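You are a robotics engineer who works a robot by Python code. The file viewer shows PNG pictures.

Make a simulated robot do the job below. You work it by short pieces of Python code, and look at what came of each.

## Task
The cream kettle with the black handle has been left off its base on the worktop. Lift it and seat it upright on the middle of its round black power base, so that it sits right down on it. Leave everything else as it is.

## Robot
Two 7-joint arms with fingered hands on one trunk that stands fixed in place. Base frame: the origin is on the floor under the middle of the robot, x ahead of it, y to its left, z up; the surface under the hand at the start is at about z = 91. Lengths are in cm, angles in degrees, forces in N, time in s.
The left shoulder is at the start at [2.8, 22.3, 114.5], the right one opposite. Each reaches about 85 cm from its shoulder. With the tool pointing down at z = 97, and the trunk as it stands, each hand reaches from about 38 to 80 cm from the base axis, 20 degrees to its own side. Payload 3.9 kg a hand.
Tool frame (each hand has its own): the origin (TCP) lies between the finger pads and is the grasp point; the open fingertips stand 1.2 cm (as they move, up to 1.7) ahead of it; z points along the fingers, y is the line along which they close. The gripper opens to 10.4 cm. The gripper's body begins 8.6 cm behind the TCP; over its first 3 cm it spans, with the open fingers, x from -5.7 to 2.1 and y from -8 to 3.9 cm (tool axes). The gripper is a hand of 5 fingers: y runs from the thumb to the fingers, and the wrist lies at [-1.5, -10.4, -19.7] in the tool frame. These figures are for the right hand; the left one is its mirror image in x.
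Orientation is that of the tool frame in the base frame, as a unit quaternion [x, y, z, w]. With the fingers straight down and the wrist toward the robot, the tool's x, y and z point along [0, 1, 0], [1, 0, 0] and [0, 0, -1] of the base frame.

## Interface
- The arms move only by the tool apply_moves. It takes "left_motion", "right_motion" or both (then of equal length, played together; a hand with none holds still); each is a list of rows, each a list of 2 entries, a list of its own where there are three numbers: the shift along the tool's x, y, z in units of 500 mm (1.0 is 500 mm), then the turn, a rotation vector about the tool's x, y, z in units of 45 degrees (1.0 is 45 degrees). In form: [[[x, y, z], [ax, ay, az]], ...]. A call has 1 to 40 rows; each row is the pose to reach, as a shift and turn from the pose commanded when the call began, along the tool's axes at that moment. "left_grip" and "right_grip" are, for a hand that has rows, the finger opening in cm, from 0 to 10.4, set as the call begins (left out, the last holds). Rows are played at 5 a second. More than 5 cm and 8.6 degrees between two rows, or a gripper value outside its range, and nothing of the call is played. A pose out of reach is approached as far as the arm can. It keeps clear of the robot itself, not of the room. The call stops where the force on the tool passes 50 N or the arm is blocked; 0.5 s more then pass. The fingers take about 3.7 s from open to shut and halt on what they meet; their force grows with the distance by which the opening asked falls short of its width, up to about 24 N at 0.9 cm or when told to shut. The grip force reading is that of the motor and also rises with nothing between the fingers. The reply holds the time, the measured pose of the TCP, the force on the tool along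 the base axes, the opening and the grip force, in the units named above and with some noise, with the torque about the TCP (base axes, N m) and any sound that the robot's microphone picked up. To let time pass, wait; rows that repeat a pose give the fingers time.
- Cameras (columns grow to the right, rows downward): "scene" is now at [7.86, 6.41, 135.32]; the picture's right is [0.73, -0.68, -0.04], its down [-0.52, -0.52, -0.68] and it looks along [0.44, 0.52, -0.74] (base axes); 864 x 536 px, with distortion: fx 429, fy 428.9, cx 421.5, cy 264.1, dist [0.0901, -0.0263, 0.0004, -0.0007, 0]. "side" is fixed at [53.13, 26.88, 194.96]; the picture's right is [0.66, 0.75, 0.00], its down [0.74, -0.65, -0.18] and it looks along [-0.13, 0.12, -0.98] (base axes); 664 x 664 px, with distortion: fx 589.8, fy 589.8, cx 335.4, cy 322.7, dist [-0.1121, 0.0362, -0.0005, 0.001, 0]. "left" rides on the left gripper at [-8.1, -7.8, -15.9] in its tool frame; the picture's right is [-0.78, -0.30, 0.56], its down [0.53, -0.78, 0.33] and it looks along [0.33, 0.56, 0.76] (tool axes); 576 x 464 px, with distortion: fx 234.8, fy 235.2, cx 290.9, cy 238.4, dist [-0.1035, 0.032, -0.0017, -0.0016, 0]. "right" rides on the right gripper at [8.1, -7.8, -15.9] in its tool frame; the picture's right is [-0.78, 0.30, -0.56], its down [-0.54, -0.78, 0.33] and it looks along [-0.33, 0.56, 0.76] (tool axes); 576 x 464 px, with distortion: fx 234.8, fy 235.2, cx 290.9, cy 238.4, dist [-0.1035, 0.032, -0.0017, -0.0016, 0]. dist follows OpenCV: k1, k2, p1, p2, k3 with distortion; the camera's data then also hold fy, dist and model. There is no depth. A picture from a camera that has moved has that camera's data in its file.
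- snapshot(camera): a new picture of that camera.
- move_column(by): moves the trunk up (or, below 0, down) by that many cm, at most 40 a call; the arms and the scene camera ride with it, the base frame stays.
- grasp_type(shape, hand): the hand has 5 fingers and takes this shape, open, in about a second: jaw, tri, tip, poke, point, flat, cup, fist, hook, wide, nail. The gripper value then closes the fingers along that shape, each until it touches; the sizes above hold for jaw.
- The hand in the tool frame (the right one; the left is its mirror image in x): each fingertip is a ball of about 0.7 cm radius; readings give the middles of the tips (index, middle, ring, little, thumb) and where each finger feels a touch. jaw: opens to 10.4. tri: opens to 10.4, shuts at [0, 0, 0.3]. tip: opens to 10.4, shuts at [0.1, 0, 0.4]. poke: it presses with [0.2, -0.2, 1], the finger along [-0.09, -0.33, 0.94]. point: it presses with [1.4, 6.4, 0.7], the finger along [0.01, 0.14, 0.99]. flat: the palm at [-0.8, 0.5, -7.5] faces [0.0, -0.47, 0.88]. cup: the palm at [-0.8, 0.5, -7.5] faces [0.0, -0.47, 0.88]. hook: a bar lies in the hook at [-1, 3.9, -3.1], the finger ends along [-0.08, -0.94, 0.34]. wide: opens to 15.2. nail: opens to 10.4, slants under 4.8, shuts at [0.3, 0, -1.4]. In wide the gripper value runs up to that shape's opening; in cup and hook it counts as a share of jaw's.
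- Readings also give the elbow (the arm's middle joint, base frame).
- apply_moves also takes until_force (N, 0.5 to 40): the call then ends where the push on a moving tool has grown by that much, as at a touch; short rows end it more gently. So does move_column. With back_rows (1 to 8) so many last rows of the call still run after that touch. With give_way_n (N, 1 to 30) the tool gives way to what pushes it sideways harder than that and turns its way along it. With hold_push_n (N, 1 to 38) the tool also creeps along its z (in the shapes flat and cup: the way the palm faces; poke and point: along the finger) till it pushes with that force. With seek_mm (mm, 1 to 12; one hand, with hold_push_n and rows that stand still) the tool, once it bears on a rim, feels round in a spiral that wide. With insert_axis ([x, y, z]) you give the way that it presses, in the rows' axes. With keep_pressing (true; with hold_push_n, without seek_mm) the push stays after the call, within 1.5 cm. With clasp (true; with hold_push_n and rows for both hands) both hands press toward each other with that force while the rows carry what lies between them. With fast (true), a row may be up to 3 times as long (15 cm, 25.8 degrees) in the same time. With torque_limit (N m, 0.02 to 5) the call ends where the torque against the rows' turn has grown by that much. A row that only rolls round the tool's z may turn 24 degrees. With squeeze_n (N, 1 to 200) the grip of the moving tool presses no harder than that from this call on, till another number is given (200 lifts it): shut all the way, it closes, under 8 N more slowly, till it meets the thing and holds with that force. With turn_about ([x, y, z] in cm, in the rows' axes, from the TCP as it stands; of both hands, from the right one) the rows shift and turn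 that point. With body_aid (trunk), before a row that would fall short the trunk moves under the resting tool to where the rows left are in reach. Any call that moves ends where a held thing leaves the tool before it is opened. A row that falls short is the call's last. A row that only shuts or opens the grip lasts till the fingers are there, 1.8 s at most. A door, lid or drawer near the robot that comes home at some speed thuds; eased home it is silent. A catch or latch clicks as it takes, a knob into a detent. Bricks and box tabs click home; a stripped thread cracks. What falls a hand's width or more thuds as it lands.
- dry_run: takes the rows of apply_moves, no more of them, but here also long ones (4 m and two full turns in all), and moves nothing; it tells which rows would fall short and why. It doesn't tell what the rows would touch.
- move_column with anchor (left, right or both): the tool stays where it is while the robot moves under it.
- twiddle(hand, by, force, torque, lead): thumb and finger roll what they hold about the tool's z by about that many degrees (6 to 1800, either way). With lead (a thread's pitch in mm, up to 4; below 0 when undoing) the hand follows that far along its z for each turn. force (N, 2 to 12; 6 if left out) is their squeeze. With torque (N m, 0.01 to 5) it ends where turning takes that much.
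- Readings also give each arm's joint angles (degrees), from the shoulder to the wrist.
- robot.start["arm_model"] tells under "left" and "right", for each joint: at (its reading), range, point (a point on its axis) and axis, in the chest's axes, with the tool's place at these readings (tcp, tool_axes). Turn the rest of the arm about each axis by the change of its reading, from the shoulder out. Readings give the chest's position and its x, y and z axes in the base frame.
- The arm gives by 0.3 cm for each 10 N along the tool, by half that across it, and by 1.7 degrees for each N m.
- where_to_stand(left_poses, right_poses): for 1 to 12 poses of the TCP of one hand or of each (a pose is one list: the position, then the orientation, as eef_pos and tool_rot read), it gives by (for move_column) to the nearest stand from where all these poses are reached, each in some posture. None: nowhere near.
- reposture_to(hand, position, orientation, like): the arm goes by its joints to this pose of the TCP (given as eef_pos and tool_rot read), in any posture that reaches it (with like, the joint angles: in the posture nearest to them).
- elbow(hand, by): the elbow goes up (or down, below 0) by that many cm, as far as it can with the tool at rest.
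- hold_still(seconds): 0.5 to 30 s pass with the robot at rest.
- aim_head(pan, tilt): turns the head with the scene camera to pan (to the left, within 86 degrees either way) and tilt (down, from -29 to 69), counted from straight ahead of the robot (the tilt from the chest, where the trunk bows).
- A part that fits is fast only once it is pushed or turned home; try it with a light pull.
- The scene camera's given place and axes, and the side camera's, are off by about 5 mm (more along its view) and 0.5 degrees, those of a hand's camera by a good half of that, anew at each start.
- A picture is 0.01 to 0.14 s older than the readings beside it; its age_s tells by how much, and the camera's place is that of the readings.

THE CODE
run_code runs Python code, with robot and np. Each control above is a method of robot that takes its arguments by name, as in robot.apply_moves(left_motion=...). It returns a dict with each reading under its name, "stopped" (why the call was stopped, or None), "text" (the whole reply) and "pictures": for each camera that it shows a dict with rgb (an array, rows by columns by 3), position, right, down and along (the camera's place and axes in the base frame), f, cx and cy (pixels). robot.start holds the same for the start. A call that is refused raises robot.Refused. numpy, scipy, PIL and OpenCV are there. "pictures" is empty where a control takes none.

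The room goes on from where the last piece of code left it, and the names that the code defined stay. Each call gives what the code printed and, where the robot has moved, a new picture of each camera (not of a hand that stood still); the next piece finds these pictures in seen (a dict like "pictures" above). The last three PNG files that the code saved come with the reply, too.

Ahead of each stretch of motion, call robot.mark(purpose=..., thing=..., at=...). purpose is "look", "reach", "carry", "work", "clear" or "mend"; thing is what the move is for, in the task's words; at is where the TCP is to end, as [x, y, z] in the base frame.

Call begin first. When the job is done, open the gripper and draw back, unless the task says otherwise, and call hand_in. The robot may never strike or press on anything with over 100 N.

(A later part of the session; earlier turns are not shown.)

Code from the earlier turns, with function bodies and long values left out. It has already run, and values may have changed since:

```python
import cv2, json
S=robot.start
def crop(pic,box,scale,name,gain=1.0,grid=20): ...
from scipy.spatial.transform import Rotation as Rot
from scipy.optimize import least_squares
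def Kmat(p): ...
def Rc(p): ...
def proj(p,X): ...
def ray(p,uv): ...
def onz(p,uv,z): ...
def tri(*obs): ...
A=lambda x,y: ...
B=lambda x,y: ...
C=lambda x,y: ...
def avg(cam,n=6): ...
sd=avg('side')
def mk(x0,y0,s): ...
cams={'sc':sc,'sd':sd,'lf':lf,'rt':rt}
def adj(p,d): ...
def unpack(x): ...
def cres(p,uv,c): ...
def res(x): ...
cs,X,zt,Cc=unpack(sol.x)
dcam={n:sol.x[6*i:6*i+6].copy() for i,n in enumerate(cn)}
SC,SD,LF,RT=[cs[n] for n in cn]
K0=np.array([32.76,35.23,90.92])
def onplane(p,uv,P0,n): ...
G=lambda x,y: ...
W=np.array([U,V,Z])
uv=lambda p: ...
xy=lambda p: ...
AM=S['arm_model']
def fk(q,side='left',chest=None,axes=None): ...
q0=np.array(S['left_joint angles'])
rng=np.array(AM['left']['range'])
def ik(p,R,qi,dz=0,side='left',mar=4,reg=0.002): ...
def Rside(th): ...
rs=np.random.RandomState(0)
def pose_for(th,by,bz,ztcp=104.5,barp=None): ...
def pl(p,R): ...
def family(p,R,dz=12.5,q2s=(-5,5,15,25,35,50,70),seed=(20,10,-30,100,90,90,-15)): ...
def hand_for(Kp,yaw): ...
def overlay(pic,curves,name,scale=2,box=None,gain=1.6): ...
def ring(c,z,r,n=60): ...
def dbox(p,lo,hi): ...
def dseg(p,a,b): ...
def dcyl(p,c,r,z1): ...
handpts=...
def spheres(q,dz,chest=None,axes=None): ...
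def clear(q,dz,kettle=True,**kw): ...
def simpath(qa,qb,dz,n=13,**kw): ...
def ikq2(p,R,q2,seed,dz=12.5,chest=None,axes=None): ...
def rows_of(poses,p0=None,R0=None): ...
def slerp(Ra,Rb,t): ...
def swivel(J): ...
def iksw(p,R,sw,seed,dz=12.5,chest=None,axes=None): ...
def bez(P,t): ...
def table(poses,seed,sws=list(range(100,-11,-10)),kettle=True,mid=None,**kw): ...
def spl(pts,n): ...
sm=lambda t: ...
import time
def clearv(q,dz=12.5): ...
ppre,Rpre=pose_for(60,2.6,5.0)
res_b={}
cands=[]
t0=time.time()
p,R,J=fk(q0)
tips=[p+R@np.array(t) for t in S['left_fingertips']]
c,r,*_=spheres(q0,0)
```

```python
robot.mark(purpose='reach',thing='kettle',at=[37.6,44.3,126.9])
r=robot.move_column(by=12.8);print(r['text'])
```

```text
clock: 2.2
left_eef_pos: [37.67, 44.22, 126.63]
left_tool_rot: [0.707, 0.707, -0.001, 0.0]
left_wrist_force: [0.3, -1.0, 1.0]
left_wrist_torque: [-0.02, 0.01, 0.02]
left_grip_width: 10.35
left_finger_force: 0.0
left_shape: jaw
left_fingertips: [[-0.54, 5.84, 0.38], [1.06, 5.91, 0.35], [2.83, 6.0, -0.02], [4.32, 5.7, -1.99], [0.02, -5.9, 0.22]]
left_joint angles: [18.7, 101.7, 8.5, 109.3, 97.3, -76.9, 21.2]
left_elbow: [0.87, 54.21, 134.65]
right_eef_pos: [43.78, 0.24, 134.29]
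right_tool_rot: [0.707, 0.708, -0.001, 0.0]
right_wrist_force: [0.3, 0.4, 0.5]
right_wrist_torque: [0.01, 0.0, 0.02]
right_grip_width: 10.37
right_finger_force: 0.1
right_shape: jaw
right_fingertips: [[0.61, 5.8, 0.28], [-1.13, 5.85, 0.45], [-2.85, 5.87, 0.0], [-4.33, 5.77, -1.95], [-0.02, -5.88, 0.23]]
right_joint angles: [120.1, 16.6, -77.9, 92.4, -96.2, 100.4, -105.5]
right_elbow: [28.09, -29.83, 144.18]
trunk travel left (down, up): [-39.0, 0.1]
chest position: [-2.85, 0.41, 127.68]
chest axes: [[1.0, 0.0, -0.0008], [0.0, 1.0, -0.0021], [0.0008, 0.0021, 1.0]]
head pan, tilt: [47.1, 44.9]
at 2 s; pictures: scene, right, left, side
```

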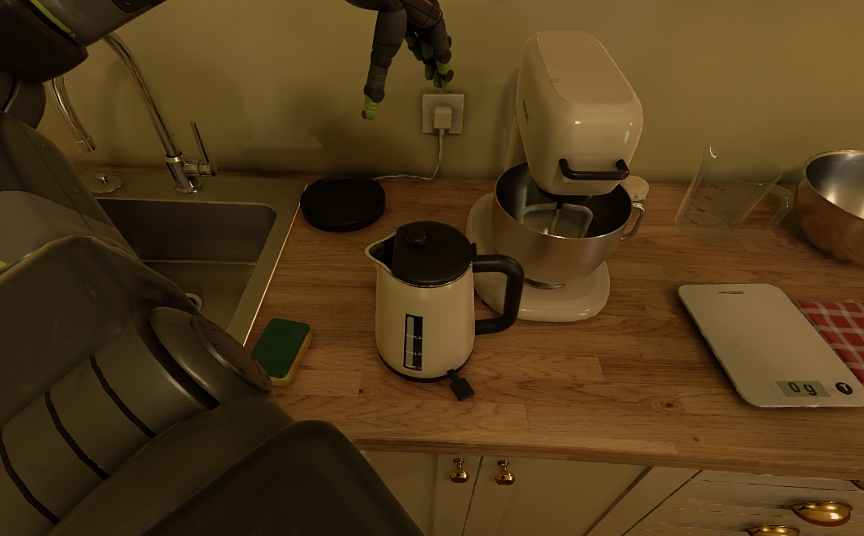

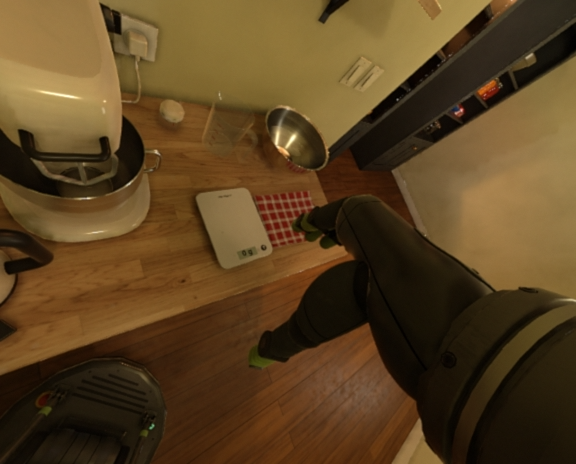

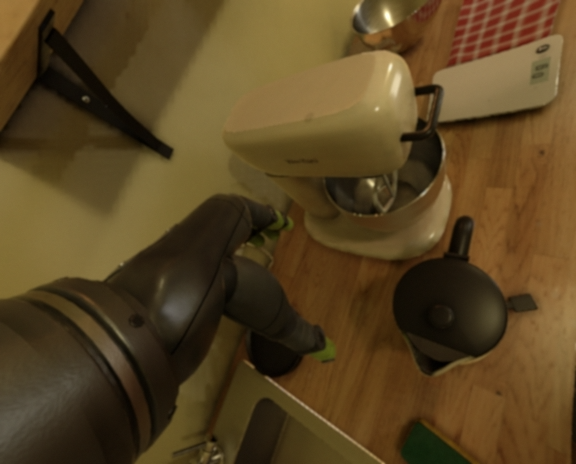

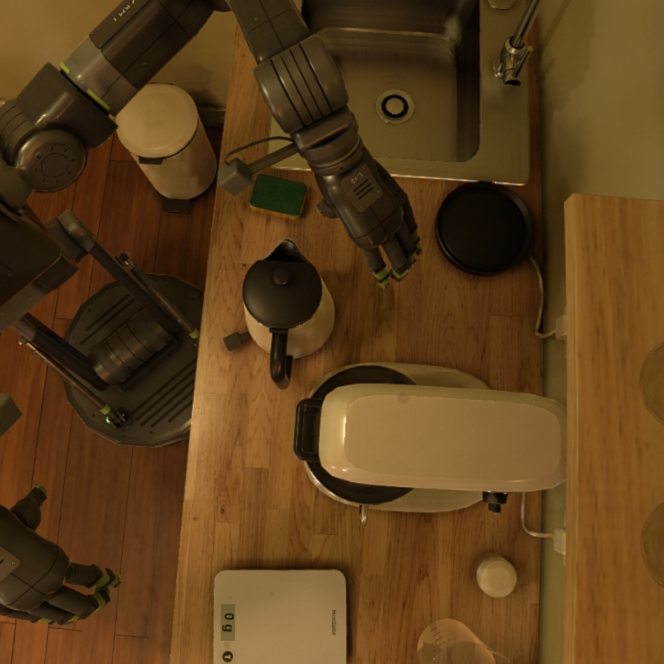

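```python
last=r
v2={k:dict(v) for k,v in seen.items()}
print({k:v for k,v in seen['scene'].items() if k!='rgb'})
def corr(pic,n):
    # carry the mount correction over, in the camera's own axes
    M=Rc(pic).T@Rc(cams[n]);d=dcam[n];return adj(pic,np.r_[M@d[:3],M@d[3:]])
SC2,LF2,RT2=corr(seen['scene'],'sc'),corr(seen['left'],'lf'),corr(seen['right'],'rt')
print('logo',uv(tri((LF,(241,95)),(LF2,(302,161)))[0]))
print('bracket foot',uv(tri((LF,(97,105)),(LF2,(170,153)))[0]))
print('knob',proj(SC2,X['knob']),proj(LF2,X['knob']))
CH=np.array(last['chest position']);AX=np.array(last['chest axes']);qn=np.array(last['left_joint angles'])
print(fk(qn,'left',CH,AX)[0])
def sph(q):
    p,R,J=fk(q,'left',CH,AX)
    c=[p+R@np.array(a) for a,_ in handpts];r=[b for _,b in handpts];r[-2]=3.8;r[-1]=2.3
    for t in np.linspace(0,1,8):c.append(J[3]*(1-t)+J[5]*t);r.append(5.2 if t==0 else 4.7 if t==1 else 4.4)
    return np.array(c),np.array(r),p,R,J
ON=['top','ket','hdl','mix','spg','rh','lev']
def clearv(q,Kp=K0):
    c,r,p,R,J=sph(q);u=uv(c)
    rr=np.interp(u[:,2],[91,95,110.5],[7.8,7.6,5.9]);z=np.array([0,0,12.7])
    o=[dbox(u,[-200,32.3,0],[200,200,91]),np.minimum.reduce([dcyl(u,uv(K0),rr,111.2),dcyl(u,uv(X['knob']),1.3,113.3),dcyl(u,[-8.3,48.1],1.4,110.8)]),
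     np.minimum(dseg(u,[10.9,48.2,96],[10.2,48.2,108]),dseg(u,[4,48.2,108.8],[9.5,48.2,108.8]))-1.1,
     np.minimum.reduce([dbox(u,[11.5,55,113],[25,90,130]),dbox(u,[14,51.5,118],[22.5,55,121]),dcyl(u,[18.2,62],10,110)]),
     dbox(u,[-27.5,38.5,91],[-19.5,49.5,93.7]),
     np.minimum.reduce([dseg(c,z+[33.2,-1.2,141.2],z+[41,-1,132])-5,dseg(c,z+[41,0,132],z+[37.7,.3,121.3])-1.8,dseg(c,z+[35.8,8.2,137.6],z+[34,5,140])-3]),
     dseg(c,[30.8,27.7,93],[29.7,23.8,93.1])-1.3]
    return np.array([(v-r).min() for v in o]),p,R,J
IK=lambda p,R,q2,seed:ikq2(p,R,q2,seed,chest=CH,axes=AX)
cands=[]
for th in (55,65,75):
 for u_ in (-4,-1,2,5):
  for v_ in (52,56,60,64):
   for z_ in (122,126,130):
    for q2 in (10,20,30):
        p=xy([u_,v_,z_]);R=Rside(th);qm=IK(p,R,q2,(25,15,-25,135,-60,-85,130))
        if np.any(qm<rng[:,0]+4) or np.any(qm>rng[:,1]-4):continue
        o=[];pp=[]
        for t in np.linspace(0,1,14):
            a,b,_,_=clearv(qn*(1-t)+qm*t);o.append(a);pp.append(b)
        pp=np.array(pp);o=np.min(o,0)
        cands.append((min(o[1],o[3]),th,u_,v_,z_,q2,qm.round(0),o.round(1),np.linalg.norm(np.diff(pp,axis=0),axis=1).sum().round(0),(min(z_,126.6)-pp[:,2].min()).round(1)))
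cands.sort(key=lambda c:-c[0])
print(ON)
for c in [c for c in cands if c[-1]<5.5][:25]:print(*c[1:])
```

```text
{'position': array([  4.84,   6.45, 148.75]), 'right': array([ 0.73, -0.68,  0.  ]), 'down': array([-0.48, -0.52, -0.71]), 'along': array([ 0.48,  0.52, -0.71]), 'f': 429.0, 'cx': 421.5, 'cy': 264.1, 'fy': 428.9, 'dist': array([ 0.09, -0.03,  0.  , -0.  ,  0.  ]), 'model': 'radial', 'age_s': 0.047}
logo [ 11.97  69.16 119.25]
bracket foot [  9.67  95.17 127.61]
knob [[416.31 235.71]] [[440.8  314.77]]
[ 37.72  44.22 126.89]
['top', 'ket', 'hdl', 'mix', 'spg', 'rh', 'lev']
55 -4 64 130 30 [ 18.  30.  17. 138. -18. -84. 115.] [ 5.5  5.3 14.4  6.2  3.1 24.  17.5] 21.0 3.5
55 -4 64 126 30 [  9.  30.  17. 137. -22. -78. 122.] [ 4.1  5.1 13.   5.9  3.4 24.  19.8] 21.0 5.0
55 -4 64 126 20 [ 13.  20.  20. 137. -22. -73. 112.] [ 2.2  4.3 13.1  5.2  2.8 24.  16.4] 22.0 3.9
55 -4 64 130 20 [ 22.  20.  21. 138. -20. -80. 104.] [ 3.9  3.8 13.   5.7  3.2 24.  12.7] 21.0 2.7
55 -4 64 122 30 [  1.  30.  15. 136. -27. -72. 131.] [ 3.7  3.7 11.2  5.9  4.6 24.  19.8] 22.0 3.5
55 -1 64 130 30 [ 22.  30.   9. 136. -23. -86. 118.] [ 6.1  3.6 12.8  4.7  3.6 24.  16.3] 21.0 4.4
55 -4 64 122 20 [  4.  20.  19. 136. -26. -67. 120.] [ 2.5  3.3 11.2  5.   3.8 24.  17.6] 22.0 2.1
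55 -4 64 126 10 [ 17.  10.  25. 137. -22. -69. 100.] [ 2.1  3.3 12.2  4.7  2.7 24.  12.3] 23.0 2.6
65 -4 64 130 30 [ 23.  30.   7. 135. -34. -91. 119.] [ 6.3  3.2 12.3  6.5  3.8 24.  16. ] 23.0 4.6
55 -1 64 126 20 [ 15.  20.  13. 135. -28. -75. 115.] [ 2.5  2.8 11.3  3.7  2.6 24.  15. ] 22.0 4.9
55 -4 64 122 10 [  8.  10.  24. 136. -25. -62. 108.] [ 2.   2.8 11.2  4.4  3.3 24.  15.3] 23.0 0.4
55 -4 64 130 10 [ 26.  10.  25. 138. -21. -76.  93.] [ 3.5  2.6 11.4  5.3  4.2 23.7  8.7] 22.0 1.8
55 -1 64 122 30 [  6.  30.   8. 134. -31. -75. 132.] [ 3.6  2.5  9.3  4.5  3.9 24.  18.2] 22.0 4.3
65 -4 64 126 20 [ 16.  20.  11. 135. -39. -80. 117.] [ 2.6  2.5 10.8  5.5  2.6 24.  14.6] 23.0 5.1
55 -1 64 130 20 [ 24.  20.  14. 136. -26. -81. 108.] [ 4.4  2.4 11.4  4.   3.7 24.  11.9] 22.0 3.6
65 -4 64 130 20 [ 25.  20.  12. 135. -37. -85. 110.] [ 4.5  2.1 11.   5.7  3.9 24.  11.6] 23.0 3.7
65 -4 64 122 30 [  7.  30.   6. 133. -40. -83. 134.] [ 3.7  2.1  9.2  6.4  3.6 24.  17.7] 23.0 4.6
55 -1 64 126 10 [ 18.  10.  18. 135. -29. -70. 104.] [ 2.1  2.  10.6  3.2  2.8 24.  11.5] 22.0 3.7
55 2 64 130 30 [ 26.  30.   2. 133. -28. -88. 121.] [ 6.8  2.  11.1  2.7  4.5 22.9 15.2] 23.0 5.3
55 -1 64 122 20 [  8.  20.  13. 134. -32. -70. 122.] [ 2.1  1.9  9.3  3.7  3.4 24.  16. ] 22.0 3.1
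65 -1 60 130 10 [ 27.  10.   5. 139. -48. -86. 104.] [ 3.6  1.8 10.5  2.6  4.4 20.4  8.3] 27.0 5.4
65 -4 64 126 10 [ 19.  10.  16. 135. -40. -73. 109.] [ 2.2  1.8 10.3  4.7  2.9 24.  11.3] 24.0 3.8
55 -1 64 130 10 [ 27.  10.  18. 136. -27. -76.  97.] [ 3.7  1.6 10.3  3.6  4.4 23.6  8.4] 22.0 2.7
65 -4 64 122 20 [  9.  20.  11. 133. -42. -76. 126.] [ 2.1  1.6  9.2  5.5  3.4 24.  15.6] 23.0 3.4
65 -1 60 122 10 [ 10.  10.   5. 137. -52. -76. 121.] [ 1.9  1.5  8.4  2.4  3.1 24.  13.6] 27.0 5.3
at 2 s; pictures: none, as the robot has not moved
```

```python
pv,Rv=xy([-3,63.5,127]),Rside(56);qv=IK(pv,Rv,20,(15,20,15,135,-25,-75,115));print(qv)
o=np.array([np.r_[clearv(qn*(1-t)+qv*t)[0],uv(clearv(qn*(1-t)+qv*t)[1])] for t in np.linspace(0,1,15)]);print(ON);print(o.round(1))
def table(poses,seed,q2s=(0,10,20,30,40,50,60),use=None):
    print('    '+' '.join('%8d'%s for s in q2s));ref=np.array(seed,float)
    for i,(p,R) in enumerate(poses):
        ref=IK(p,R,q2s[0],ref);q=ref;row=[]
        for s in q2s:
            q=IK(p,R,s,q);bad=[k+1 for k in range(7) if q[k]<rng[k,0] or q[k]>rng[k,1]]
            o,pp,_,J=clearv(q)
            if use is not None:o=np.where([n in use for n in ON],o,99)
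            if np.linalg.norm(pp-p)>.1:row.append('       x')
            elif bad:row.append('%8s'%('j'+''.join(map(str,bad))))
            else:row.append('%5.1f%s'%(o.min(),ON[o.argmin()]))
        print('%2d  '%i+' '.join(row),uv(p).round(1),ref.round(0))
ppre,Rpre=pose_for(62,2.8,4.5)
ctrl=[pv,xy([3,57,125]),xy([13,44,122]),xy([12,42,110]),ppre]
path=[(bez(ctrl,t),Rside(56+6*t+12*np.sin(np.pi*t))) for t in np.linspace(0,1,19)]
table(path,qv)
```

```text
[ 15.61  20.    16.83 137.67 -25.73 -76.88 111.42]
['top', 'ket', 'hdl', 'mix', 'spg', 'rh', 'lev']
[[ 34.6  14.1  20.7  10.   34.   24.   35.3  -4.6  57.9 126.9]
 [ 32.8  12.4  18.7   9.6  32.8  24.3  33.5  -3.6  59.4 125.2]
 [ 31.   11.   16.9   9.1  31.1  24.6  32.   -2.5  60.6 123.9]
 [ 29.3   9.9  15.3   8.3  27.8  24.8  30.8  -1.2  61.8 122.9]
 [ 26.2   9.   14.2   7.6  24.5  24.9  30.    0.1  62.8 122.2]
 [ 23.1   8.7  13.5   7.   21.2  25.   29.6   1.3  63.6 121.9]
 [ 20.1   9.   13.3   6.6  18.   25.   29.6   2.4  64.3 122. ]
 [ 17.2   9.8  13.7   6.6  14.8  25.   30.    3.2  64.8 122.3]
 [ 14.5   9.8  14.3   6.2  11.9  25.   29.    3.6  65.2 122.9]
 [ 11.9   7.9  15.2   5.2   9.2  25.   26.4   3.7  65.4 123.7]
 [  9.6   6.3  16.1   4.7   6.9  25.2  23.8   3.3  65.4 124.5]
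 [  7.4   5.2  14.8   4.8   4.8  25.5  21.2   2.4  65.3 125.4]
 [  5.5   4.4  13.7   5.5   3.3  26.   18.8   1.1  65.  126.1]
 [  3.9   3.8  13.    6.7   2.6  26.7  16.7  -0.8  64.4 126.7]
 [  2.6   3.8  12.6   8.5   3.6  27.5  15.   -3.   63.5 127. ]]
           0       10       20       30       40       50       60
 0    3.3ket   2.2top   2.6top   3.0spg   4.9spg   7.2ket   8.4ket [ -3.   63.5 127. ] [ 24.   0.  26. 138. -26. -67.  90.]
 1    3.6top   2.1top   2.6top   2.9spg   5.0spg   6.3ket   7.0mix [ -1.6  61.9 126.5] [ 21.  -0.  19. 139. -35. -68.  96.]
 2    3.9top   2.1top   2.6top   2.8spg   4.2ket   5.3ket   5.4mix [ -0.1  60.2 126. ] [ 19.   0.  12. 139. -45. -71. 103.]
 3    3.8mix   2.2top   2.7top   2.9spg   3.6ket   3.8mix       j6 [  1.4  58.4 125.4] [ 17.   0.   4. 139. -54. -74. 108.]
 4    2.3mix   2.2top   2.3mix   2.3mix   2.3mix       j6       j6 [  2.9  56.5 124.6] [ 16.  -0.  -3. 138. -62. -78. 113.]
 5    2.1mix   2.1mix   2.1mix   2.1mix       j6       j6        x [  4.4  54.6 123.8] [ 15.  -0. -10. 137. -69. -82. 117.]
 6    2.3mix   2.3mix   2.3mix       j6       j6        x        x [  5.8  52.8 122.8] [ 14.   0. -16. 135. -76. -86. 121.]
 7    1.9mix   1.9mix   1.9mix       j6       j6        x        x [  7.   51.  121.6] [ 14.   0. -21. 133. -81. -89. 125.]
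 8    3.0ket   2.4top       j6       j6        x        x        x [  8.2  49.4 120.4] [ 13.   0. -25. 131. -85. -93. 128.]
 9    2.1ket   2.1ket       j6       j6        x        x        x [  9.1  47.9 119. ] [ 12.  -0. -29. 129. -88. -95. 131.]
10    0.8ket   0.8ket       j6       j6        x        x        x [  9.9  46.6 117.5] [ 11.  -0. -32. 127. -90. -97. 134.]
11    0.1ket   0.1ket       j6        x        x        x        x [ 10.6  45.5 115.8] [  9.  -0. -35. 125. -91. -99. 137.]
12    0.5ket   0.5ket       j6        x        x        x        x [ 11.   44.5 114.2] [  7.  -0. -36. 123. -92. -99. 141.]
13    0.5hdl   0.5hdl       j6        x        x        x        x [ 11.4  43.8 112.4] [  4.   0. -37. 122. -93. -98. 144.]
14    0.5hdl   0.5hdl       j6        x        x        x        x [ 11.5  43.3 110.7] [  1.   0. -37. 121. -93. -97. 148.]
15    0.8hdl   0.8hdl       j6        x        x        x        x [ 11.5  42.9 109. ] [ -2.   0. -36. 120. -93. -94. 152.]
16    0.8ket   0.8ket       j6        x        x        x        x [ 11.5  42.8 107.3] [ -5.  -0. -35. 119. -94. -91. 155.]
17    0.5ket   0.5ket       j6        x        x        x        x [ 11.3  42.8 105.8] [ -7.   0. -34. 118. -94. -88. 158.]
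18   -0.1ket  -0.1ket  -0.1ket        x        x        x        x [ 11.1  42.9 104.5] [-10.   0. -32. 117. -94. -84. 161.]
at 2 s; pictures: none, as the robot has not moved
```

```python
robot.mark(purpose='reach',thing='kettle',at=pv.round(1).tolist())
try:
    r=robot.reposture_to(hand='left',position=pv.tolist(),orientation=Rot.from_matrix(Rv).as_quat().tolist(),like=qv.tolist());print(r['text']);last=r
    cmd_p,cmd_R=pv.copy(),Rv.copy()
except robot.Refused as e:print('refused',e)
```

```text
clock: 9.2
left_eef_pos: [42.75, 47.16, 126.93]
left_tool_rot: [-0.069, 0.705, 0.065, 0.703]
left_wrist_force: [-0.2, -0.3, 0.6]
left_wrist_torque: [0.01, -0.03, 0.0]
left_grip_width: 10.37
left_finger_force: 0.2
left_shape: jaw
left_fingertips: [[-0.54, 5.84, 0.38], [1.06, 5.91, 0.35], [2.83, 6.0, -0.02], [4.32, 5.7, -1.99], [0.02, -5.9, 0.22]]
left_joint angles: [-18.8, 134.7, -7.6, 137.8, -163.5, 92.6, 50.4]
left_elbow: [10.14, 45.85, 148.42]
right_eef_pos: [43.66, 0.09, 134.44]
right_tool_rot: [0.707, 0.708, -0.001, 0.0]
right_wrist_force: [0.0, -0.7, 0.3]
right_wrist_torque: [0.02, 0.02, -0.01]
right_grip_width: 10.37
right_finger_force: 0.0
right_shape: jaw
right_fingertips: [[0.61, 5.8, 0.28], [-1.13, 5.85, 0.45], [-2.85, 5.87, 0.0], [-4.33, 5.77, -1.95], [-0.02, -5.88, 0.23]]
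right_joint angles: [120.2, 16.4, -77.8, 92.1, -96.2, 100.4, -105.6]
right_elbow: [28.19, -29.75, 144.15]
trunk travel left (down, up): [-39.0, 0.1]
chest position: [-2.89, 0.29, 127.56]
chest axes: [[1.0, 0.0, -0.0009], [0.0, 1.0, -0.0015], [0.0009, 0.0015, 1.0]]
head pan, tilt: [47.1, 44.9]
at 9 s; pictures: scene, left, side
```

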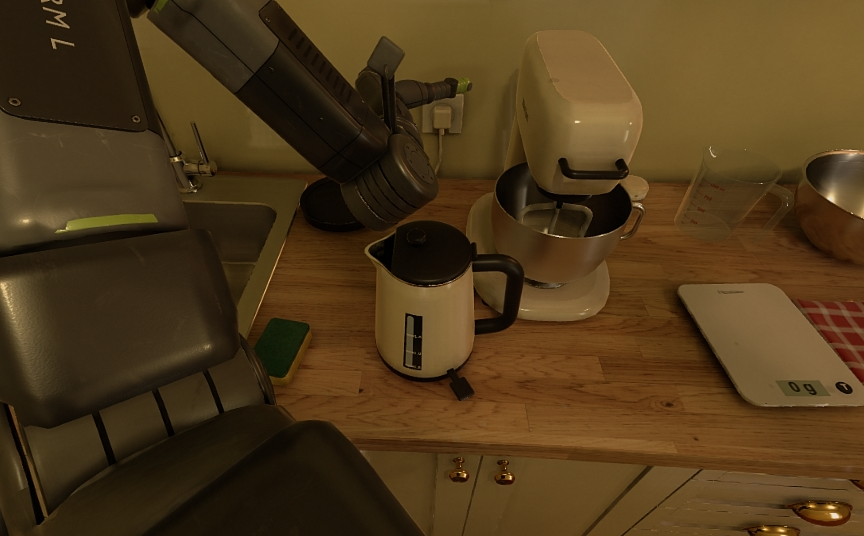

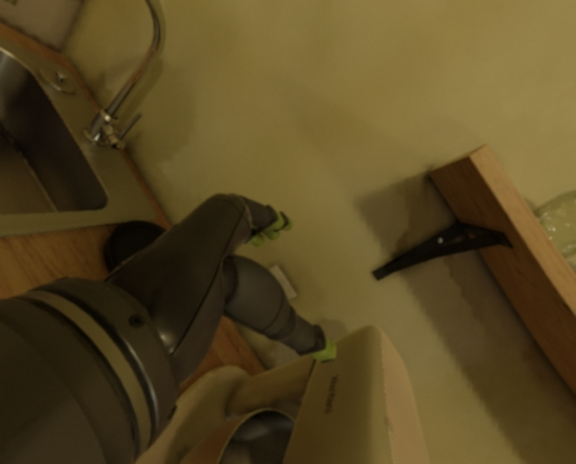

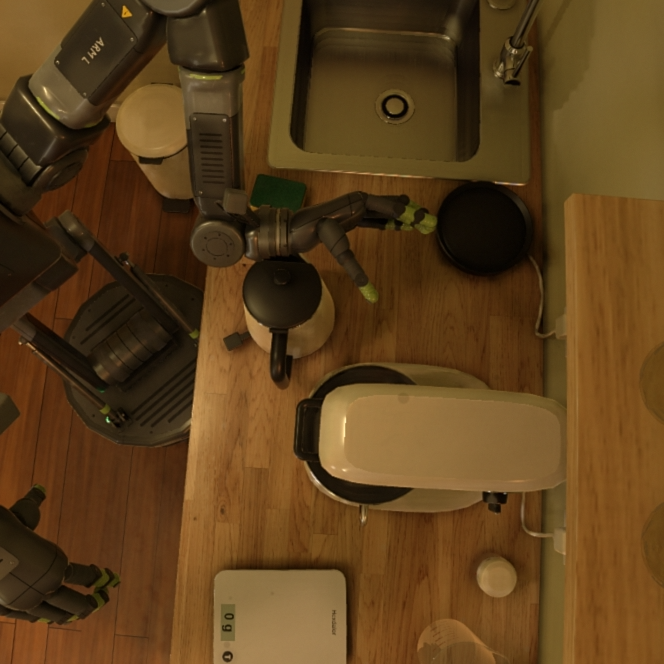

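```python
CH=np.array(last['chest position']);AX=np.array(last['chest axes']);qn=np.array(last['left_joint angles'])
print('swivel',swivel(fk(qn,'left',CH,AX)[2]))
def fam2(p,R,seed,sws=(130,120,110,100,90,140,150)):
    q=np.array(seed,float);first=None
    for sw in sws:
        if sw==140:q=first
        q,e=iksw(p,R,sw,q,chest=CH,axes=AX)
        if first is None:first=q
        bad=[k+1 for k in range(7) if q[k]<rng[k,0] or q[k]>rng[k,1]]
        print('   ',sw,q.round(0),'bad',bad,uv(fk(q,'left',CH,AX)[2][3]).round(0))
for th,by,bz in ((60,2,-5),(50,2,-5),(45,2,-5),(45,3,3),(35,2,-5)):
    print(th,by,bz);fam2(*pose_for(th,by,bz),[-70,140,40,115,-160,110,50])
sd3=corr(avg('side'),'sd');crop(sd3,(230,170,460,320),5,'a.png',1.8,10)
```

```text
swivel 141.27359346701292
60 2 -5
    130 [ -89.  165.   37.  108. -143.  126.   70.] bad [1, 2, 6] [  2.  44. 126.]
    120 [ -95.  159.   45.  108. -154.  130.   61.] bad [1, 2, 6] [ -1.  46. 124.]
    110 [-101.  154.   54.  108. -167.  133.   50.] bad [1, 2, 5, 6] [ -3.  46. 121.]
    100 [-109.  150.   64.  108. -180.  134.   39.] bad [1, 2, 5, 6] [ -6.  46. 117.]
    90 [-117.  147.   74.  108. -194.  133.   27.] bad [1, 2, 5, 6] [ -9.  46. 114.]
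    140 [ -85.  171.   30.  108. -134.  120.   77.] bad [1, 2, 6] [  5.  42. 129.]
    150 [ -81.  178.   23.  108. -125.  114.   83.] bad [1, 2] [  8.  40. 131.]
50 2 -5
    130 [ -90.  161.   35.  114. -156.  125.   66.] bad [1, 2, 6] [  1.  45. 126.]
    120 [ -95.  155.   43.  114. -168.  128.   56.] bad [1, 2, 5, 6] [ -3.  47. 124.]
    110 [-102.  150.   52.  114. -179.  129.   45.] bad [1, 2, 5, 6] [ -6.  47. 120.]
    100 [-110.  145.   63.  114. -191.  128.   34.] bad [1, 5, 6] [ -9.  47. 117.]
    90 [-119.  142.   74.  114. -202.  126.   24.] bad [1, 5, 6] [-12.  46. 114.]
    140 [ -85.  168.   28.  114. -146.  121.   75.] bad [1, 2, 6] [  4.  43. 129.]
    150 [ -82.  176.   22.  114. -138.  116.   83.] bad [1, 2, 6] [  7.  41. 131.]
45 2 -5
    130 [ -90.  159.   35.  116. -164.  124.   64.] bad [1, 2, 6] [ -1.  46. 126.]
    120 [ -95.  153.   43.  116. -175.  126.   53.] bad [1, 2, 5, 6] [ -4.  47. 123.]
    110 [-102.  147.   52.  116. -186.  126.   42.] bad [1, 2, 5, 6] [ -7.  48. 120.]
    100 [-111.  143.   62.  116. -197.  124.   32.] bad [1, 5, 6] [-10.  47. 117.]
    90 [-120.  140.   74.  116. -207.  121.   22.] bad [1, 5, 6] [-13.  46. 114.]
    140 [ -85.  166.   27.  116. -154.  121.   73.] bad [1, 2, 6] [  3.  44. 128.]
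    150 [ -82.  174.   21.  116. -145.  117.   82.] bad [1, 2, 6] [  6.  42. 130.]
45 3 3
    130 [ -93.  166.   30.  127. -151.  137.   81.] bad [1, 2, 6] [  3.  44. 124.]
    120 [ -97.  159.   36.  127. -165.  140.   68.] bad [1, 2, 5, 6] [ -1.  46. 122.]
    110 [-104.  153.   44.  127. -180.  142.   53.] bad [1, 2, 5, 6] [ -5.  47. 119.]
    100 [-111.  147.   53.  127. -195.  140.   39.] bad [1, 5, 6] [ -8.  47. 116.]
    90 [-120.  142.   63.  127. -209.  137.   26.] bad [1, 5, 6] [-12.  46. 113.]
    140 [ -89.  174.   24.  127. -140.  132.   92.] bad [1, 2, 6] [  6.  42. 127.]
    150 [ -85.  182.   19.  127. -131.  125.  100.] bad [1, 2, 6] [  9.  38. 128.]
35 2 -5
    130 [ -91.  153.   33.  120. -180.  121.   57.] bad [1, 2, 5, 6] [ -4.  47. 126.]
    120 [ -96.  147.   42.  120. -190.  120.   47.] bad [1, 5, 6] [ -7.  48. 123.]
    110 [-104.  141.   51.  120. -199.  118.   37.] bad [1, 5, 6] [-11.  48. 120.]
    100 [-113.  136.   63.  120. -208.  115.   28.] bad [1, 5] [-14.  48. 117.]
    90 [-124.  134.   77.  120. -215.  110.   19.] bad [1, 5] [-17.  46. 114.]
    140 [ -86.  161.   26.  120. -170.  120.   68.] bad [1, 2, 5, 6] [ -0.  46. 128.]
    150 [ -83.  168.   19.  120. -161.  118.   78.] bad [1, 2, 6] [  3.  44. 130.]
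at 9 s; pictures: a.png
```

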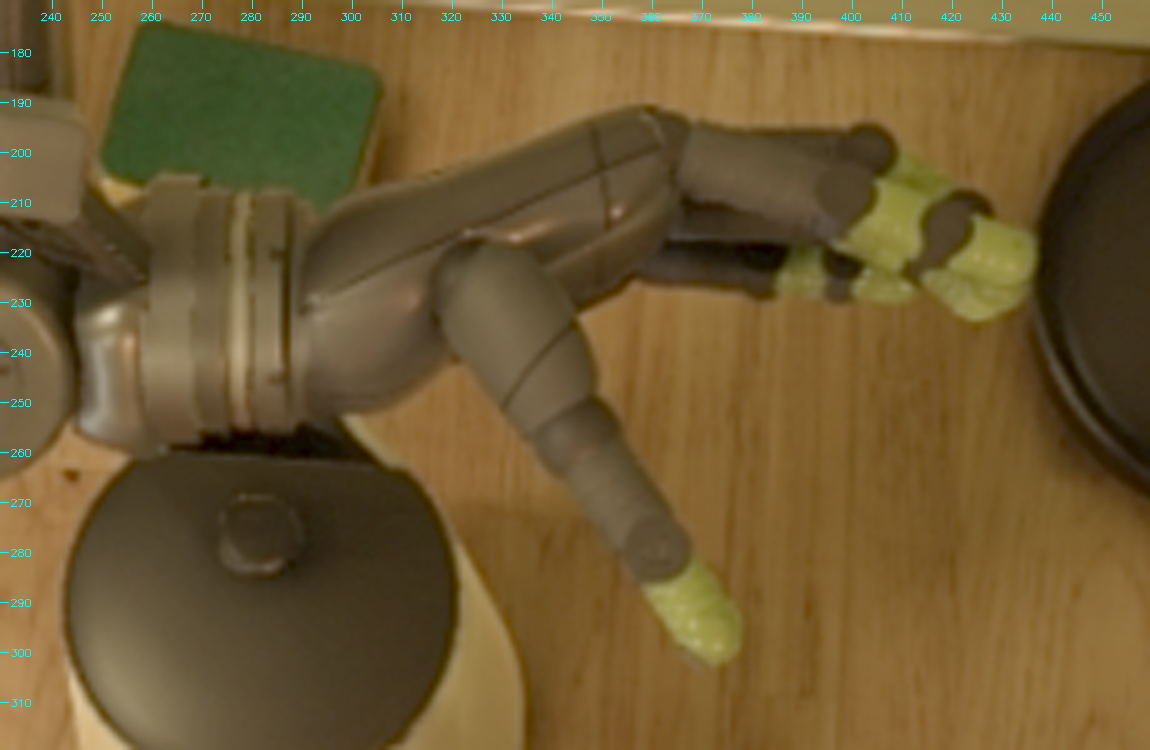

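```python
qprev=np.array([18.7,101.7,8.5,109.3,97.3,-76.9,21.2])
def sim(qa,qb,n=15,show=True):
    out=[];pa=sph(qa)[2];pb=sph(qb)[2]
    for t in np.linspace(0,1,n):
        o,p,R,J=clearv(qa*(1-t)+qb*t);out.append(np.r_[o,uv(p),dseg(p[None],pa,pb)[0],min(pa[2],pb[2])-p[2]])
    out=np.array(out)
    if show:print(ON,'tcp uvz, off, sink');print(out.round(1))
    return out
sim(qprev,qn);print(sim(qprev,qv,41,False)[:,-2:].max(0))
for sw in (30,50,70,90):
    q,_=iksw(pv,Rv,sw,qv,chest=CH,axes=AX);o=sim(qprev,q,21,False);print(sw,q.round(0),o[:,:7].min(0),o[:,-2:].max(0))
cands=[]
for th in (45,55,65,80):
 for u_ in (-4,2,7,12):
  for v_ in (36,42,48,54,60):
   for z_ in (116,122,128,134):
    for q2 in (10,22):
        p=xy([u_,v_,z_]);R=Rside(th);qm=IK(p,R,q2,(25,15,-25,135,-60,-85,130))
        if np.any(qm<rng[:,0]+4) or np.any(qm>rng[:,1]-4):continue
        o=sim(qn,qm,14,False);m=o[:,:7].min(0)
        cands.append((min(m[1],m[2],m[3],m[5]),th,u_,v_,z_,q2,qm.round(0),m.round(1),o[:,-2:].max(0).round(1)))
cands.sort(key=lambda c:-c[0])
for c in cands[:25]:print(*c[1:])
```

```text
['top', 'ket', 'hdl', 'mix', 'spg', 'rh', 'lev'] tcp uvz, off, sink
[[ 34.5  14.   20.5   9.9  33.9  23.9  35.2  -4.5  57.8 126.8   0.    0. ]
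 [ 35.4  16.9  23.    9.9  36.1  24.4  38.1  -3.8  64.1 128.9   2.1  -2.1]
 [ 38.   21.2  26.3   9.1  39.5  25.2  42.1  -2.2  68.  132.6   7.2  -5.8]
 [ 41.4  19.8  23.8   9.3  40.6  26.3  39.7   0.9  69.  136.4  11.5  -9.6]
 [ 39.4  17.1  21.3   9.3  40.6  26.9  37.1   5.2  67.2 138.5  14.5 -11.7]
 [ 36.8  14.5  18.9   6.7  37.8  23.7  34.7   9.6  63.4 137.8  16.5 -11. ]
 [ 34.5  12.2  17.3   1.6  35.1  19.8  32.8  12.7  58.9 134.   17.7  -7.2]
 [ 32.5  10.9  14.2   0.7  32.9  20.1  31.9  13.5  54.9 127.9  18.1  -1.1]
 [ 24.5   6.9   6.2   0.6  31.8  22.9  23.3  11.4  52.6 121.2  17.7   5.6]
 [ 18.2  -0.9   0.    2.6  27.6  26.   17.2   7.2  52.6 115.5  17.1  11.3]
 [ 15.2  -1.1   1.1   5.8  21.   26.3  14.7   2.   54.8 112.4  16.1  14.4]
 [ 15.1  -1.1   8.2   8.7  18.6  26.8  18.3  -2.5  58.2 112.6  14.4  14.2]
 [ 18.6   3.3  11.3  10.5  20.1  27.3  24.5  -5.1  61.7 115.8  11.3  11. ]
 [ 24.1   6.8  13.8  10.3  25.2  28.   27.9  -5.1  63.8 121.    6.4   5.8]
 [ 30.    8.7  14.6   8.5  30.3  27.4  27.6  -3.   63.4 127.1   0.   -0.3]]
[7.98 4.99]
30 [ 12.  34.  12. 138. -23. -83. 126.] [ 5.53  5.28 12.88  5.8   3.54 23.95 20.19] [7.76 6.18]
50 [  8.  52.   5. 138. -19. -90. 144.] [11.87  7.37 13.05  7.2   9.38 23.95 25.22] [7.65 7.1 ]
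70 [  8.  70.  -3. 138. -12. -96. 162.] [20.41  7.4  13.73  8.3  18.71 23.95 27.36] [7.77 7.36]
90 [ 52.  87. -56. 138.  -4. -98. 181.] [25.62  7.83 14.48  8.51 27.77 23.95 27.36] [9.23 7.66]
80 -4 60 134 10 [ 37.  10.   1. 133. -64. -92. 101.] [ 6.6 -1.1 -0.1  0.5  5.4  8.7  6.7] [24.2 12.1]
80 -4 60 134 22 [  38.   22.   -5.  133.  -59. -104.  108.] [ 8.6 -1.1 -0.4  1.   7.2  8.6 10.1] [24.7 12.6]
80 2 60 134 10 [ 41.  10.  -9. 124. -69. -98. 109.] [ 7.7 -1.1  0.2 -0.6  6.6 10.7  6.9] [19.5 12.6]
65 2 60 134 10 [ 37.  10.  -0. 134. -51. -91. 102.] [ 6.6 -1.2 -0.5  1.4  5.4  8.7  6.6] [21.3 13.3]
65 2 60 134 22 [  38.   22.   -7.  134.  -45. -101.  110.] [ 8.7 -1.4 -1.1  1.9  7.3  8.7 10.1] [21.8 13.7]
55 2 60 134 10 [ 36.  10.   7. 139. -35. -88.  96.] [ 6.2 -1.1 -1.4  2.   4.9  8.3  6.7] [21.9 13.4]
45 7 60 134 22 [ 36.  22.   0. 136. -23. -91. 109.] [ 7.9 -1.5 -1.5  2.4  6.5  8.9 10.2] [20.6 14.4]
65 7 60 134 10 [ 41.  10.  -9. 127. -55. -94. 109.] [ 7.5 -1.6 -1.5  0.1  6.4 10.5  6.8] [18.8 13.6]
55 7 60 134 10 [ 38.  10.  -2. 132. -42. -89. 103.] [ 6.8 -1.6 -0.8  1.7  5.6  9.3  6.6] [19.7 14. ]
45 7 60 128 10 [ 23.  10.   6. 137. -28. -76. 105.] [ 2.7 -1.6 -1.2 -0.8  2.7 11.4  9.4] [18.8 16.2]
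45 7 60 128 22 [ 22.  22.   0. 137. -26. -82. 116.] [ 4.1 -1.6 -0.8 -0.8  3.1 11.8 11.4] [19.5 16.5]
45 12 54 134 10 [ 39.  10. -13. 138. -39. -96. 105.] [ 7.  -1.6 -1.1  1.7  5.8  7.8  6.6] [20.1 15.7]
45 12 60 134 10 [ 39.  10.  -3. 130. -33. -86. 105.] [ 7.  -1.6 -1.1  0.8  5.9 10.4  6.7] [19.1 14.4]
45 12 60 134 22 [ 40.  22. -11. 130. -28. -92. 116.] [ 9.4 -1.6 -0.9  0.9  7.9 10.8 10.1] [19.4 14.8]
55 2 60 128 10 [ 22.  10.   8. 139. -37. -80. 106.] [ 2.4 -1.6 -1.6  2.1  2.7 10.4  9.9] [21.5 15.7]
55 2 60 128 22 [ 21.  22.   2. 139. -34. -87. 116.] [ 3.7 -1.6 -1.2  2.5  3.  10.7 11.9] [22.  16.1]
55 7 60 128 10 [ 26.  10.  -2. 133. -44. -82. 112.] [ 3.2 -1.6 -1.3 -0.9  2.8 12.1  8.4] [18.2 16. ]
55 7 60 128 22 [ 27.  22.  -9. 133. -41. -91. 121.] [ 5.1 -1.6 -1.4 -0.9  3.8 12.4 11.2] [18.7 16.2]
55 7 60 134 22 [ 39.  22.  -9. 132. -37. -97. 113.] [ 9.  -1.6 -1.   1.6  7.7  9.5 10.1] [20.  14.3]
55 12 54 134 10 [  42.   10.  -20.  133.  -53. -102.  109.] [ 7.9 -1.6 -1.3  1.5  6.8  8.9  6.9] [19.6 15.4]
65 -4 60 122 10 [  7.  10.  11. 140. -46. -74. 118.] [ 2.4 -1.6 -0.7  2.3  4.6 12.8 10.4] [25.6 12.3]
65 2 60 128 10 [ 25.  10.  -0. 135. -52. -85. 111.] [ 3.  -1.6 -1.1  2.2  2.8 11.3  8.8] [20.5 15.4]
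65 7 54 134 10 [  41.   10.  -19.  135.  -62. -104.  105.] [ 7.6 -1.6 -0.8  1.9  6.6  7.5  6.7] [19.9 14.8]
65 12 54 134 10 [  46.   10.  -26.  126.  -63. -108.  113.] [ 9.  -1.6 -1.3  0.6  7.4  6.7  7.7] [18.7 14.9]
65 12 60 134 10 [ 45.  10. -17. 119. -58. -97. 115.] [ 8.9 -1.6 -0.8 -0.9  7.4 10.   7.5] [17.5 13.8]
at 9 s; pictures: none, as the robot has not moved
```

```python
def shift(a,b,box):
    f=lambda p:cv2.cvtColor(p['rgb'],cv2.COLOR_RGB2GRAY)[box[1]:box[3],box[0]:box[2]].astype(np.float32)
    A_,B_=f(a),f(b);return np.round(cv2.phaseCorrelate(A_,B_,cv2.createHanningWindow(A_.shape[::-1],cv2.CV_32F))[0],2)
for n,b in {'kettle':(215,265,335,393),'mixer':(290,370,546,520),'base':(440,180,540,280)}.items():print(n,shift(sd,sd3,b))
import itertools
def chk(qs):
    pp=np.array([fk(a*(1-t)+b*t,'left',CH,AX)[0] for a,b in zip(qs[:-1],qs[1:]) for t in np.linspace(0,1,15)])
    return round(dseg(pp,pp[0],pp[-1]+1e-6).max(),1),round(min(pp[0,2],pp[-1,2])-pp[:,2].min(),1)
qflip=qv+[0,0,0,0,180,-2*qv[5],-180]
for nm,qt in (('got',qn),('asked',qv),('flip',qflip)):
    print(nm,chk([qprev,qt]),[ (g,chk([qprev,np.where(np.isin(range(7),g),qt,qprev),qt])) for g in ((4,5,6),(0,1,2,3),(5,),(4,6))])
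    for sg in (15,30,50):
        ok=[chk([qprev,np.clip((qprev+qt)/2+rs.randn(7)*sg,rng[:,0],rng[:,1]),qt]) for i in range(150)]
        print('   ',sg,np.mean([(a<=20)&(b<=5) for a,b in ok]))
```

```text
kettle [-0.03  0.05]
mixer [-0.02 -0.02]
base [0.04 0.17]
got (np.float64(18.1), np.float64(14.4)) [((4, 5, 6), (np.float64(32.5), np.float64(0.0))), ((0, 1, 2, 3), (np.float64(29.0), np.float64(22.9))), ((5,), (np.float64(44.2), np.float64(14.0))), ((4, 6), (np.float64(44.3), np.float64(1.0)))]
    15 0.0
    30 0.0
    50 0.006666666666666667
asked (np.float64(8.0), np.float64(5.0)) [((4, 5, 6), (np.float64(37.8), np.float64(0.0))), ((0, 1, 2, 3), (np.float64(34.2), np.float64(8.1))), ((5,), (np.float64(8.0), np.float64(5.0))), ((4, 6), (np.float64(37.8), np.float64(0.0)))]
    15 0.3466666666666667
    30 0.2
    50 0.04
flip (np.float64(24.2), np.float64(0.0)) [((4, 5, 6), (np.float64(37.8), np.float64(0.0))), ((0, 1, 2, 3), (np.float64(34.2), np.float64(8.1))), ((5,), (np.float64(43.3), np.float64(0.0))), ((4, 6), (np.float64(24.1), np.float64(0.4)))]
    15 0.08666666666666667
    30 0.06
    50 0.006666666666666667
at 9 s; pictures: none, as the robot has not moved
```

```python
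m_=AM['left'];PT=np.array(m_['point']);AXS=np.array(m_['axis']);AXS/=np.linalg.norm(AXS,axis=1)[:,None]
def skew(a):return np.array([[0,-a[2],a[1]],[a[2],0,-a[0]],[-a[1],a[0],0]])
KS=[skew(a) for a in AXS]
def bfk(Q):
    Q=np.atleast_2d(Q);N=len(Q);R=np.tile(AX.T,(N,1,1));t=np.tile(CH,(N,1));J=[];Aa=[]
    for i in range(7):
        J.append(R@PT[i]+t);Aa.append(R@AXS[i]);a=np.radians(Q[:,i]-m_['at'][i])[:,None,None]
        Ri=np.eye(3)+np.sin(a)*KS[i]+(1-np.cos(a))*(KS[i]@KS[i])
        t=t+np.einsum('nij,nj->ni',R,PT[i]-Ri@PT[i]);R=R@Ri
    return R@np.array(m_['tcp'])+t,R@np.array(m_['tool_axes']).T,np.stack(J,1),np.stack(Aa,1)
# hand outline from the top view, in tool axes
pt_,Rt_=np.array(last['left_eef_pos']),Rot.from_quat(last['left_tool_rot']).as_matrix()
h3=mk(230,170,5)
def intool(pic,q,x,p=None,R=None):
    p=pt_ if p is None else p;R=Rt_ if R is None else R
    return R.T@(onplane(pic,q,p+R[:,0]*x,R[:,0])-p)
for n,q,x in (('idx tip',(1005,255),-.6),('idx DIP',(945,230),-.6),('idx PIP',(843,195),-.6),('PIP back',(853,165),-.6),('PIP front',(832,235),-.6),('MCP back',(645,106),0),('palm',(560,245),-1),('MCP',(640,160),-.8),('back',(470,165),0),('back2',(330,205),0),('th tip',(712,635),0),('th IP',(655,550),-.3),('th MCP',(575,435),-.7),('th base',(490,295),-1),('lit tip',(890,280),4.3),('lit PIP',(770,272),4.3),('lit base',(650,258),4.3),('palm lit',(590,305),4),('mid PIPback',(872,125),1.1)):
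    print(n,intool(sd3,h3(*q),x))
```

```text
idx tip [-0.6   5.42  0.48]
idx DIP [-0.6   5.03 -1.04]
idx PIP [-0.6   4.23 -3.51]
PIP back [-0.6   5.   -3.78]
PIP front [-0.6   3.24 -3.11]
MCP back [ 0.    3.33 -8.81]
palm [-1.   -1.13 -8.03]
MCP [-0.8   1.84 -7.88]
back [  0.    -0.52 -11.24]
back2 [  0.    -3.43 -13.29]
th tip [ 0.   -6.32  0.5 ]
th IP [-0.3  -5.57 -1.77]
th MCP [-0.7  -4.59 -4.92]
th base [-1.   -3.15 -8.58]
lit tip [ 4.3   5.03 -1.88]
lit PIP [ 4.3   3.29 -4.45]
lit base [ 4.3   1.68 -7.12]
palm lit [ 4.   -0.37 -7.5 ]
mid PIPback [ 1.1   6.85 -4.29]
at 9 s; pictures: none, as the robot has not moved
```

```python
from scipy.optimize import minimize
from scipy.special import comb
handpts=[([-.6,5.85,.35],.8),([1.1,5.9,.4],.8),([2.8,6,0],.8),([4.3,5.7,-2],.8),([0,-5.9,.2],.9),([-.8,4.65,-3.7],1.05),([1.1,6.3,-4.2],1.05),([2.9,5.6,-4.2],1.),([4.6,3.8,-4.6],.9),([-.8,2.3,-8],1.7),([4.2,1.7,-8.2],1.6),([-.6,-4.2,-5],1.3),([-.8,-2.7,-8.7],1.7),([3.6,-1.5,-10],2.1),([1.5,-4,-12],3.),([1.5,-7,-15.3],3.8),([-8.4,-8.2,-16.6],2.3)]
HP=np.array([a for a,_ in handpts]);HR=np.array([b for _,b in handpts])
ft=np.linspace(0,1,7);FR=np.array([5.2,4.4,4.4,4.4,4.4,4.4,4.7])
ON=['top','ket','hdl','mix','spg','rh','lev','body']
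def bclear(Q):
    p,R,J,_=bfk(Q);N=len(p)
    c=np.concatenate([p[:,None]+np.einsum('nij,kj->nki',R,HP),J[:,3,None]*(1-ft)[None,:,None]+J[:,5,None]*ft[None,:,None]],1)
    r=np.r_[HR,FR];c=c.reshape(-1,3);u=c@W.T;z=np.array([0,0,12.7]);rr=np.interp(u[:,2],[91,95,110.5],[7.8,7.6,5.9])
    o=[dbox(u,[-200,32.3,0],[200,200,91]),np.minimum.reduce([dcyl(u,uv(K0),rr-2,109.2)-2,dcyl(u,uv(K0),rr,110.8),dcyl(u,uv(X['knob']),1.3,113.3),dcyl(u,[-8.3,48.1],1.4,110.8)]),
     np.minimum(dseg(u,[10.9,48.2,96],[10.2,48.2,108]),dseg(u,[4,48.2,108.8],[9.5,48.2,108.8]))-1.1,
     np.minimum.reduce([dbox(u,[13.5,57,115],[23,90,128])-2,dbox(u,[14,51.5,118],[22.5,55,121]),dcyl(u,[18.2,62],10,110)]),
     dbox(u,[-27.5,38.5,91],[-19.5,49.5,93.7]),
     np.minimum.reduce([dseg(c,z+[33.2,-1.2,141.2],z+[41,-1,132])-5,dseg(c,z+[41,0,132],z+[37.7,.3,121.3])-1.8,dseg(c,z+[47,-1,129],z+[49.5,-1,123])-3,dseg(c,z+[35.8,8.2,137.6],z+[34,5,140])-3]),
     dseg(c,[30.8,27.7,93],[29.7,23.8,93.1])-1.3,dbox(c,[-15,-14,100],[10,14,160])]
    return np.stack([(v.reshape(N,-1)-r).min(1) for v in o],1),p,R,J
ppre,Rpre=pose_for(66,0.6,3.2,104.6)
print(uv(ppre))
nC=7;Tn=np.linspace(0,1,36);Bm=np.array([[comb(nC,k)*t**k*(1-t)**(nC-k) for k in range(nC+1)] for t in Tn])
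def optim(qa,qb,init=None,it=150):
    oe=bclear(qb)[0][0];need=np.minimum(np.array([1.8,4,4,4,2.3,6,3,2.]),oe+(1-Tn)[:,None]*25)
    def costs(Xs):
        M=len(Xs);Cp=np.concatenate([np.tile(qa,(M,1,1)),Xs.reshape(M,-1,7)*30,np.tile(qb,(M,1,1))],1)
        Q=np.einsum('tk,mkj->mtj',Bm,Cp);o,p,R,J=bclear(Q.reshape(-1,7));n=len(Tn)
        o=o.reshape(M,n,-1);p=p.reshape(M,n,3);R=R.reshape(M,n,9)
        c=n*(np.diff(p,axis=1)**2).sum((1,2))/100+1.5*n*(np.diff(R,axis=1)**2).sum((1,2))/2+n*(np.diff(Q,axis=1)**2).sum((1,2))/1.2e4
        c+=2*(np.maximum(need-o,0)**2).sum((1,2))
        c+=.3*(np.maximum(Q-(rng[:,1]-6),0)**2+np.maximum(rng[:,0]+6*np.minimum(Tn*10,1)[:,None]-Q,0)**2).sum((1,2))
        return c
    def f(x):
        c=costs(np.vstack([x,x+1e-4*np.eye(len(x))]));return c[0],(c[1:]-c[0])/1e-4
    x0=(np.linspace(qa,qb,nC+1)[1:-1] if init is None else init).ravel()/30
    s=minimize(f,x0,jac=True,method='L-BFGS-B',options={'maxiter':it})
    Cp=np.vstack([qa,s.x.reshape(-1,7)*30,qb]);return s.fun,Cp
def report(Q,step=3):
    o,p,R,J=bclear(Q)
    print('len',np.linalg.norm(np.diff(p,axis=0),axis=1).sum().round(1),'rot',sum(np.degrees(Rot.from_matrix(a.T@b).magnitude()) for a,b in zip(R[:-1],R[1:])).round(0),ON)
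    for i in list(range(0,len(Q)-1,step))+[len(Q)-1]:
        a=uv(R[i]@[0,.6,.8]);print(i,Q[i].round(0),'sw %.0f'%swivel(J[i]),uv(p[i]).round(0),'ax %.0f %.0f'%(np.degrees(np.arctan2(a[1],a[0])),np.degrees(np.arcsin(a[2]))),o[i].round(0))
qneg=IK(ppre,Rpre,11,(0,15,-42,122,-83,-98,161));qpos=IK(ppre,Rpre,11,(0,15,-42,122,97,98,-19));print(qneg,qpos)
t0=time.time();plans={}
for nm,qb in (('neg',qneg),('pos',qpos)):
    c,Cp=optim(qn,qb);plans[nm]=Cp;print(nm,c,time.time()-t0);report(Bm@Cp)
```

```text
[ 10.    45.02 104.6 ]
[ -0.39  11.   -38.89 116.31 -84.59 -99.73 160.9 ] [ -0.39  11.   -38.88 116.32  95.41  99.73 -19.11]
neg 124.13528770750489 9.43088698387146
len 66.3 rot 363.0 ['top', 'ket', 'hdl', 'mix', 'spg', 'rh', 'lev', 'body']
0 [ -19.  135.   -8.  138. -164.   93.   50.] sw 141 [ -3.  63. 127.] ax 93 -0 [30.  9. 15.  9. 30. 27. 28. 20.]
3 [   7.  137.  -30.  138. -158.   50.   53.] sw 139 [ -6.  63. 123.] ax 80 -25 [26. 10. 18. 12. 27. 32. 31. 23.]
6 [  19.  140.  -49.  133. -158.   13.   58.] sw 139 [ -9.  60. 120.] ax 60 -40 [21.  8. 18. 17. 22. 38. 28. 26.]
9 [  21.  141.  -64.  126. -157.  -20.   64.] sw 145 [-13.  56. 116.] ax 33 -46 [18.  5. 16. 21. 16. 45. 24. 25.]
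12 [  15.  140.  -74.  120. -154.  -48.   69.] sw 155 [-15.  51. 114.] ax 5 -41 [16.  4. 16. 25. 14. 46. 21. 26.]
15 [   6.  134.  -78.  117. -150.  -71.   75.] sw 166 [-14.  46. 113.] ax -12 -26 [16.  6. 16. 26. 14. 45. 20. 23.]
18 [  -3.  122.  -78.  118. -146.  -87.   81.] sw 173 [-12.  41. 112.] ax -16 -3 [10.  4. 17. 25.  8. 40. 19. 18.]
21 [ -10.  104.  -76.  121. -141.  -97.   89.] sw 174 [ -9.  37. 111.] ax -8 22 [ 3.  4. 15. 25.  2. 37. 19. 14.]
24 [ -11.   81.  -72.  121. -137. -103.  101.] sw 165 [ -6.  35. 109.] ax 14 44 [ 2.  4. 13. 24.  5. 34. 13. 12.]
27 [  -9.   57.  -67.  118. -130. -106.  116.] sw 96 [ -1.  34. 108.] ax 53 52 [ 5.  5. 13. 21.  8. 33.  8.  2.]
30 [  -3.   34.  -61.  111. -118. -109.  135.] sw 33 [  5.  36. 106.] ax 88 42 [ 4.  3.  9. 17.  7. 33.  7.  3.]
33 [   1.   17.  -50.  108. -101. -108.  153.] sw 18 [ 10.  41. 105.] ax 103 20 [ 5. -0.  4. 12. 10. 27.  5.  2.]
35 [  -0.   11.  -39.  116.  -85. -100.  161.] sw 11 [ 10.  45. 105.] ax 103 -0 [ 7. -2.  2.  8. 12. 22.  4.  1.]
pos 119.0815720752983 15.839110374450684
len 41.1 rot 363.0 ['top', 'ket', 'hdl', 'mix', 'spg', 'rh', 'lev', 'body']
0 [ -19.  135.   -8.  138. -164.   93.   50.] sw 141 [ -3.  63. 127.] ax 93 -0 [30.  9. 15.  9. 30. 27. 28. 20.]
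3 [  -5.  128.    4.  135. -127.   80.   39.] sw 126 [ -3.  62. 127.] ax 96 -27 [29. 11. 17.  8. 31. 22. 32. 19.]
6 [  6. 125.   4. 126. -94.  71.  28.] sw 116 [ -2.  60. 126.] ax 86 -52 [28.  9. 15.  9. 30. 22. 30. 22.]
9 [ 14. 124.  -4. 117. -61.  64.  17.] sw 112 [ -1.  57. 126.] ax 40 -67 [29.  7. 12. 10. 31. 26. 28. 26.]
12 [ 19. 125. -17. 111. -30.  61.   6.] sw 114 [ -1.  54. 125.] ax -8 -55 [29.  7. 11. 11. 32. 31. 27. 29.]
15 [ 21. 126. -32. 110.   0.  61.  -4.] sw 120 [ -1.  52. 125.] ax -20 -34 [30.  8. 12. 12. 32. 29. 27. 26.]
18 [ 21. 124. -46. 114.  28.  65. -14.] sw 127 [ -0.  49. 124.] ax -19 -9 [27. 10. 14. 13. 24. 27. 29. 24.]
21 [ 19. 119. -57. 122.  51.  72. -24.] sw 132 [  1.  47. 124.] ax -11 15 [21.  6. 11. 12. 18. 26. 25. 24.]
24 [ 15. 107. -63. 130.  67.  81. -34.] sw 132 [  2.  46. 123.] ax 5 35 [17.  4.  8. 12. 15. 26. 19. 18.]
27 [ 10.  89. -63. 136.  77.  91. -43.] sw 120 [  2.  44. 121.] ax 34 47 [12.  4.  6. 12. 11. 27. 16. 10.]
30 [  3.  64. -58. 138.  79. 100. -47.] sw 83 [  2.  43. 119.] ax 71 43 [10.  3.  6. 13. 11. 30. 13.  5.]
33 [ -2.  33. -48. 130.  84. 103. -39.] sw 34 [  4.  43. 112.] ax 97 23 [ 4. -1.  5. 12.  6. 25. 11.  3.]
35 [ -0.  11. -39. 116.  95. 100. -19.] sw 11 [ 10.  45. 105.] ax 103 -0 [ 7. -2.  2.  8. 12. 22.  4.  1.]
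at 9 s; pictures: none, as the robot has not moved
```

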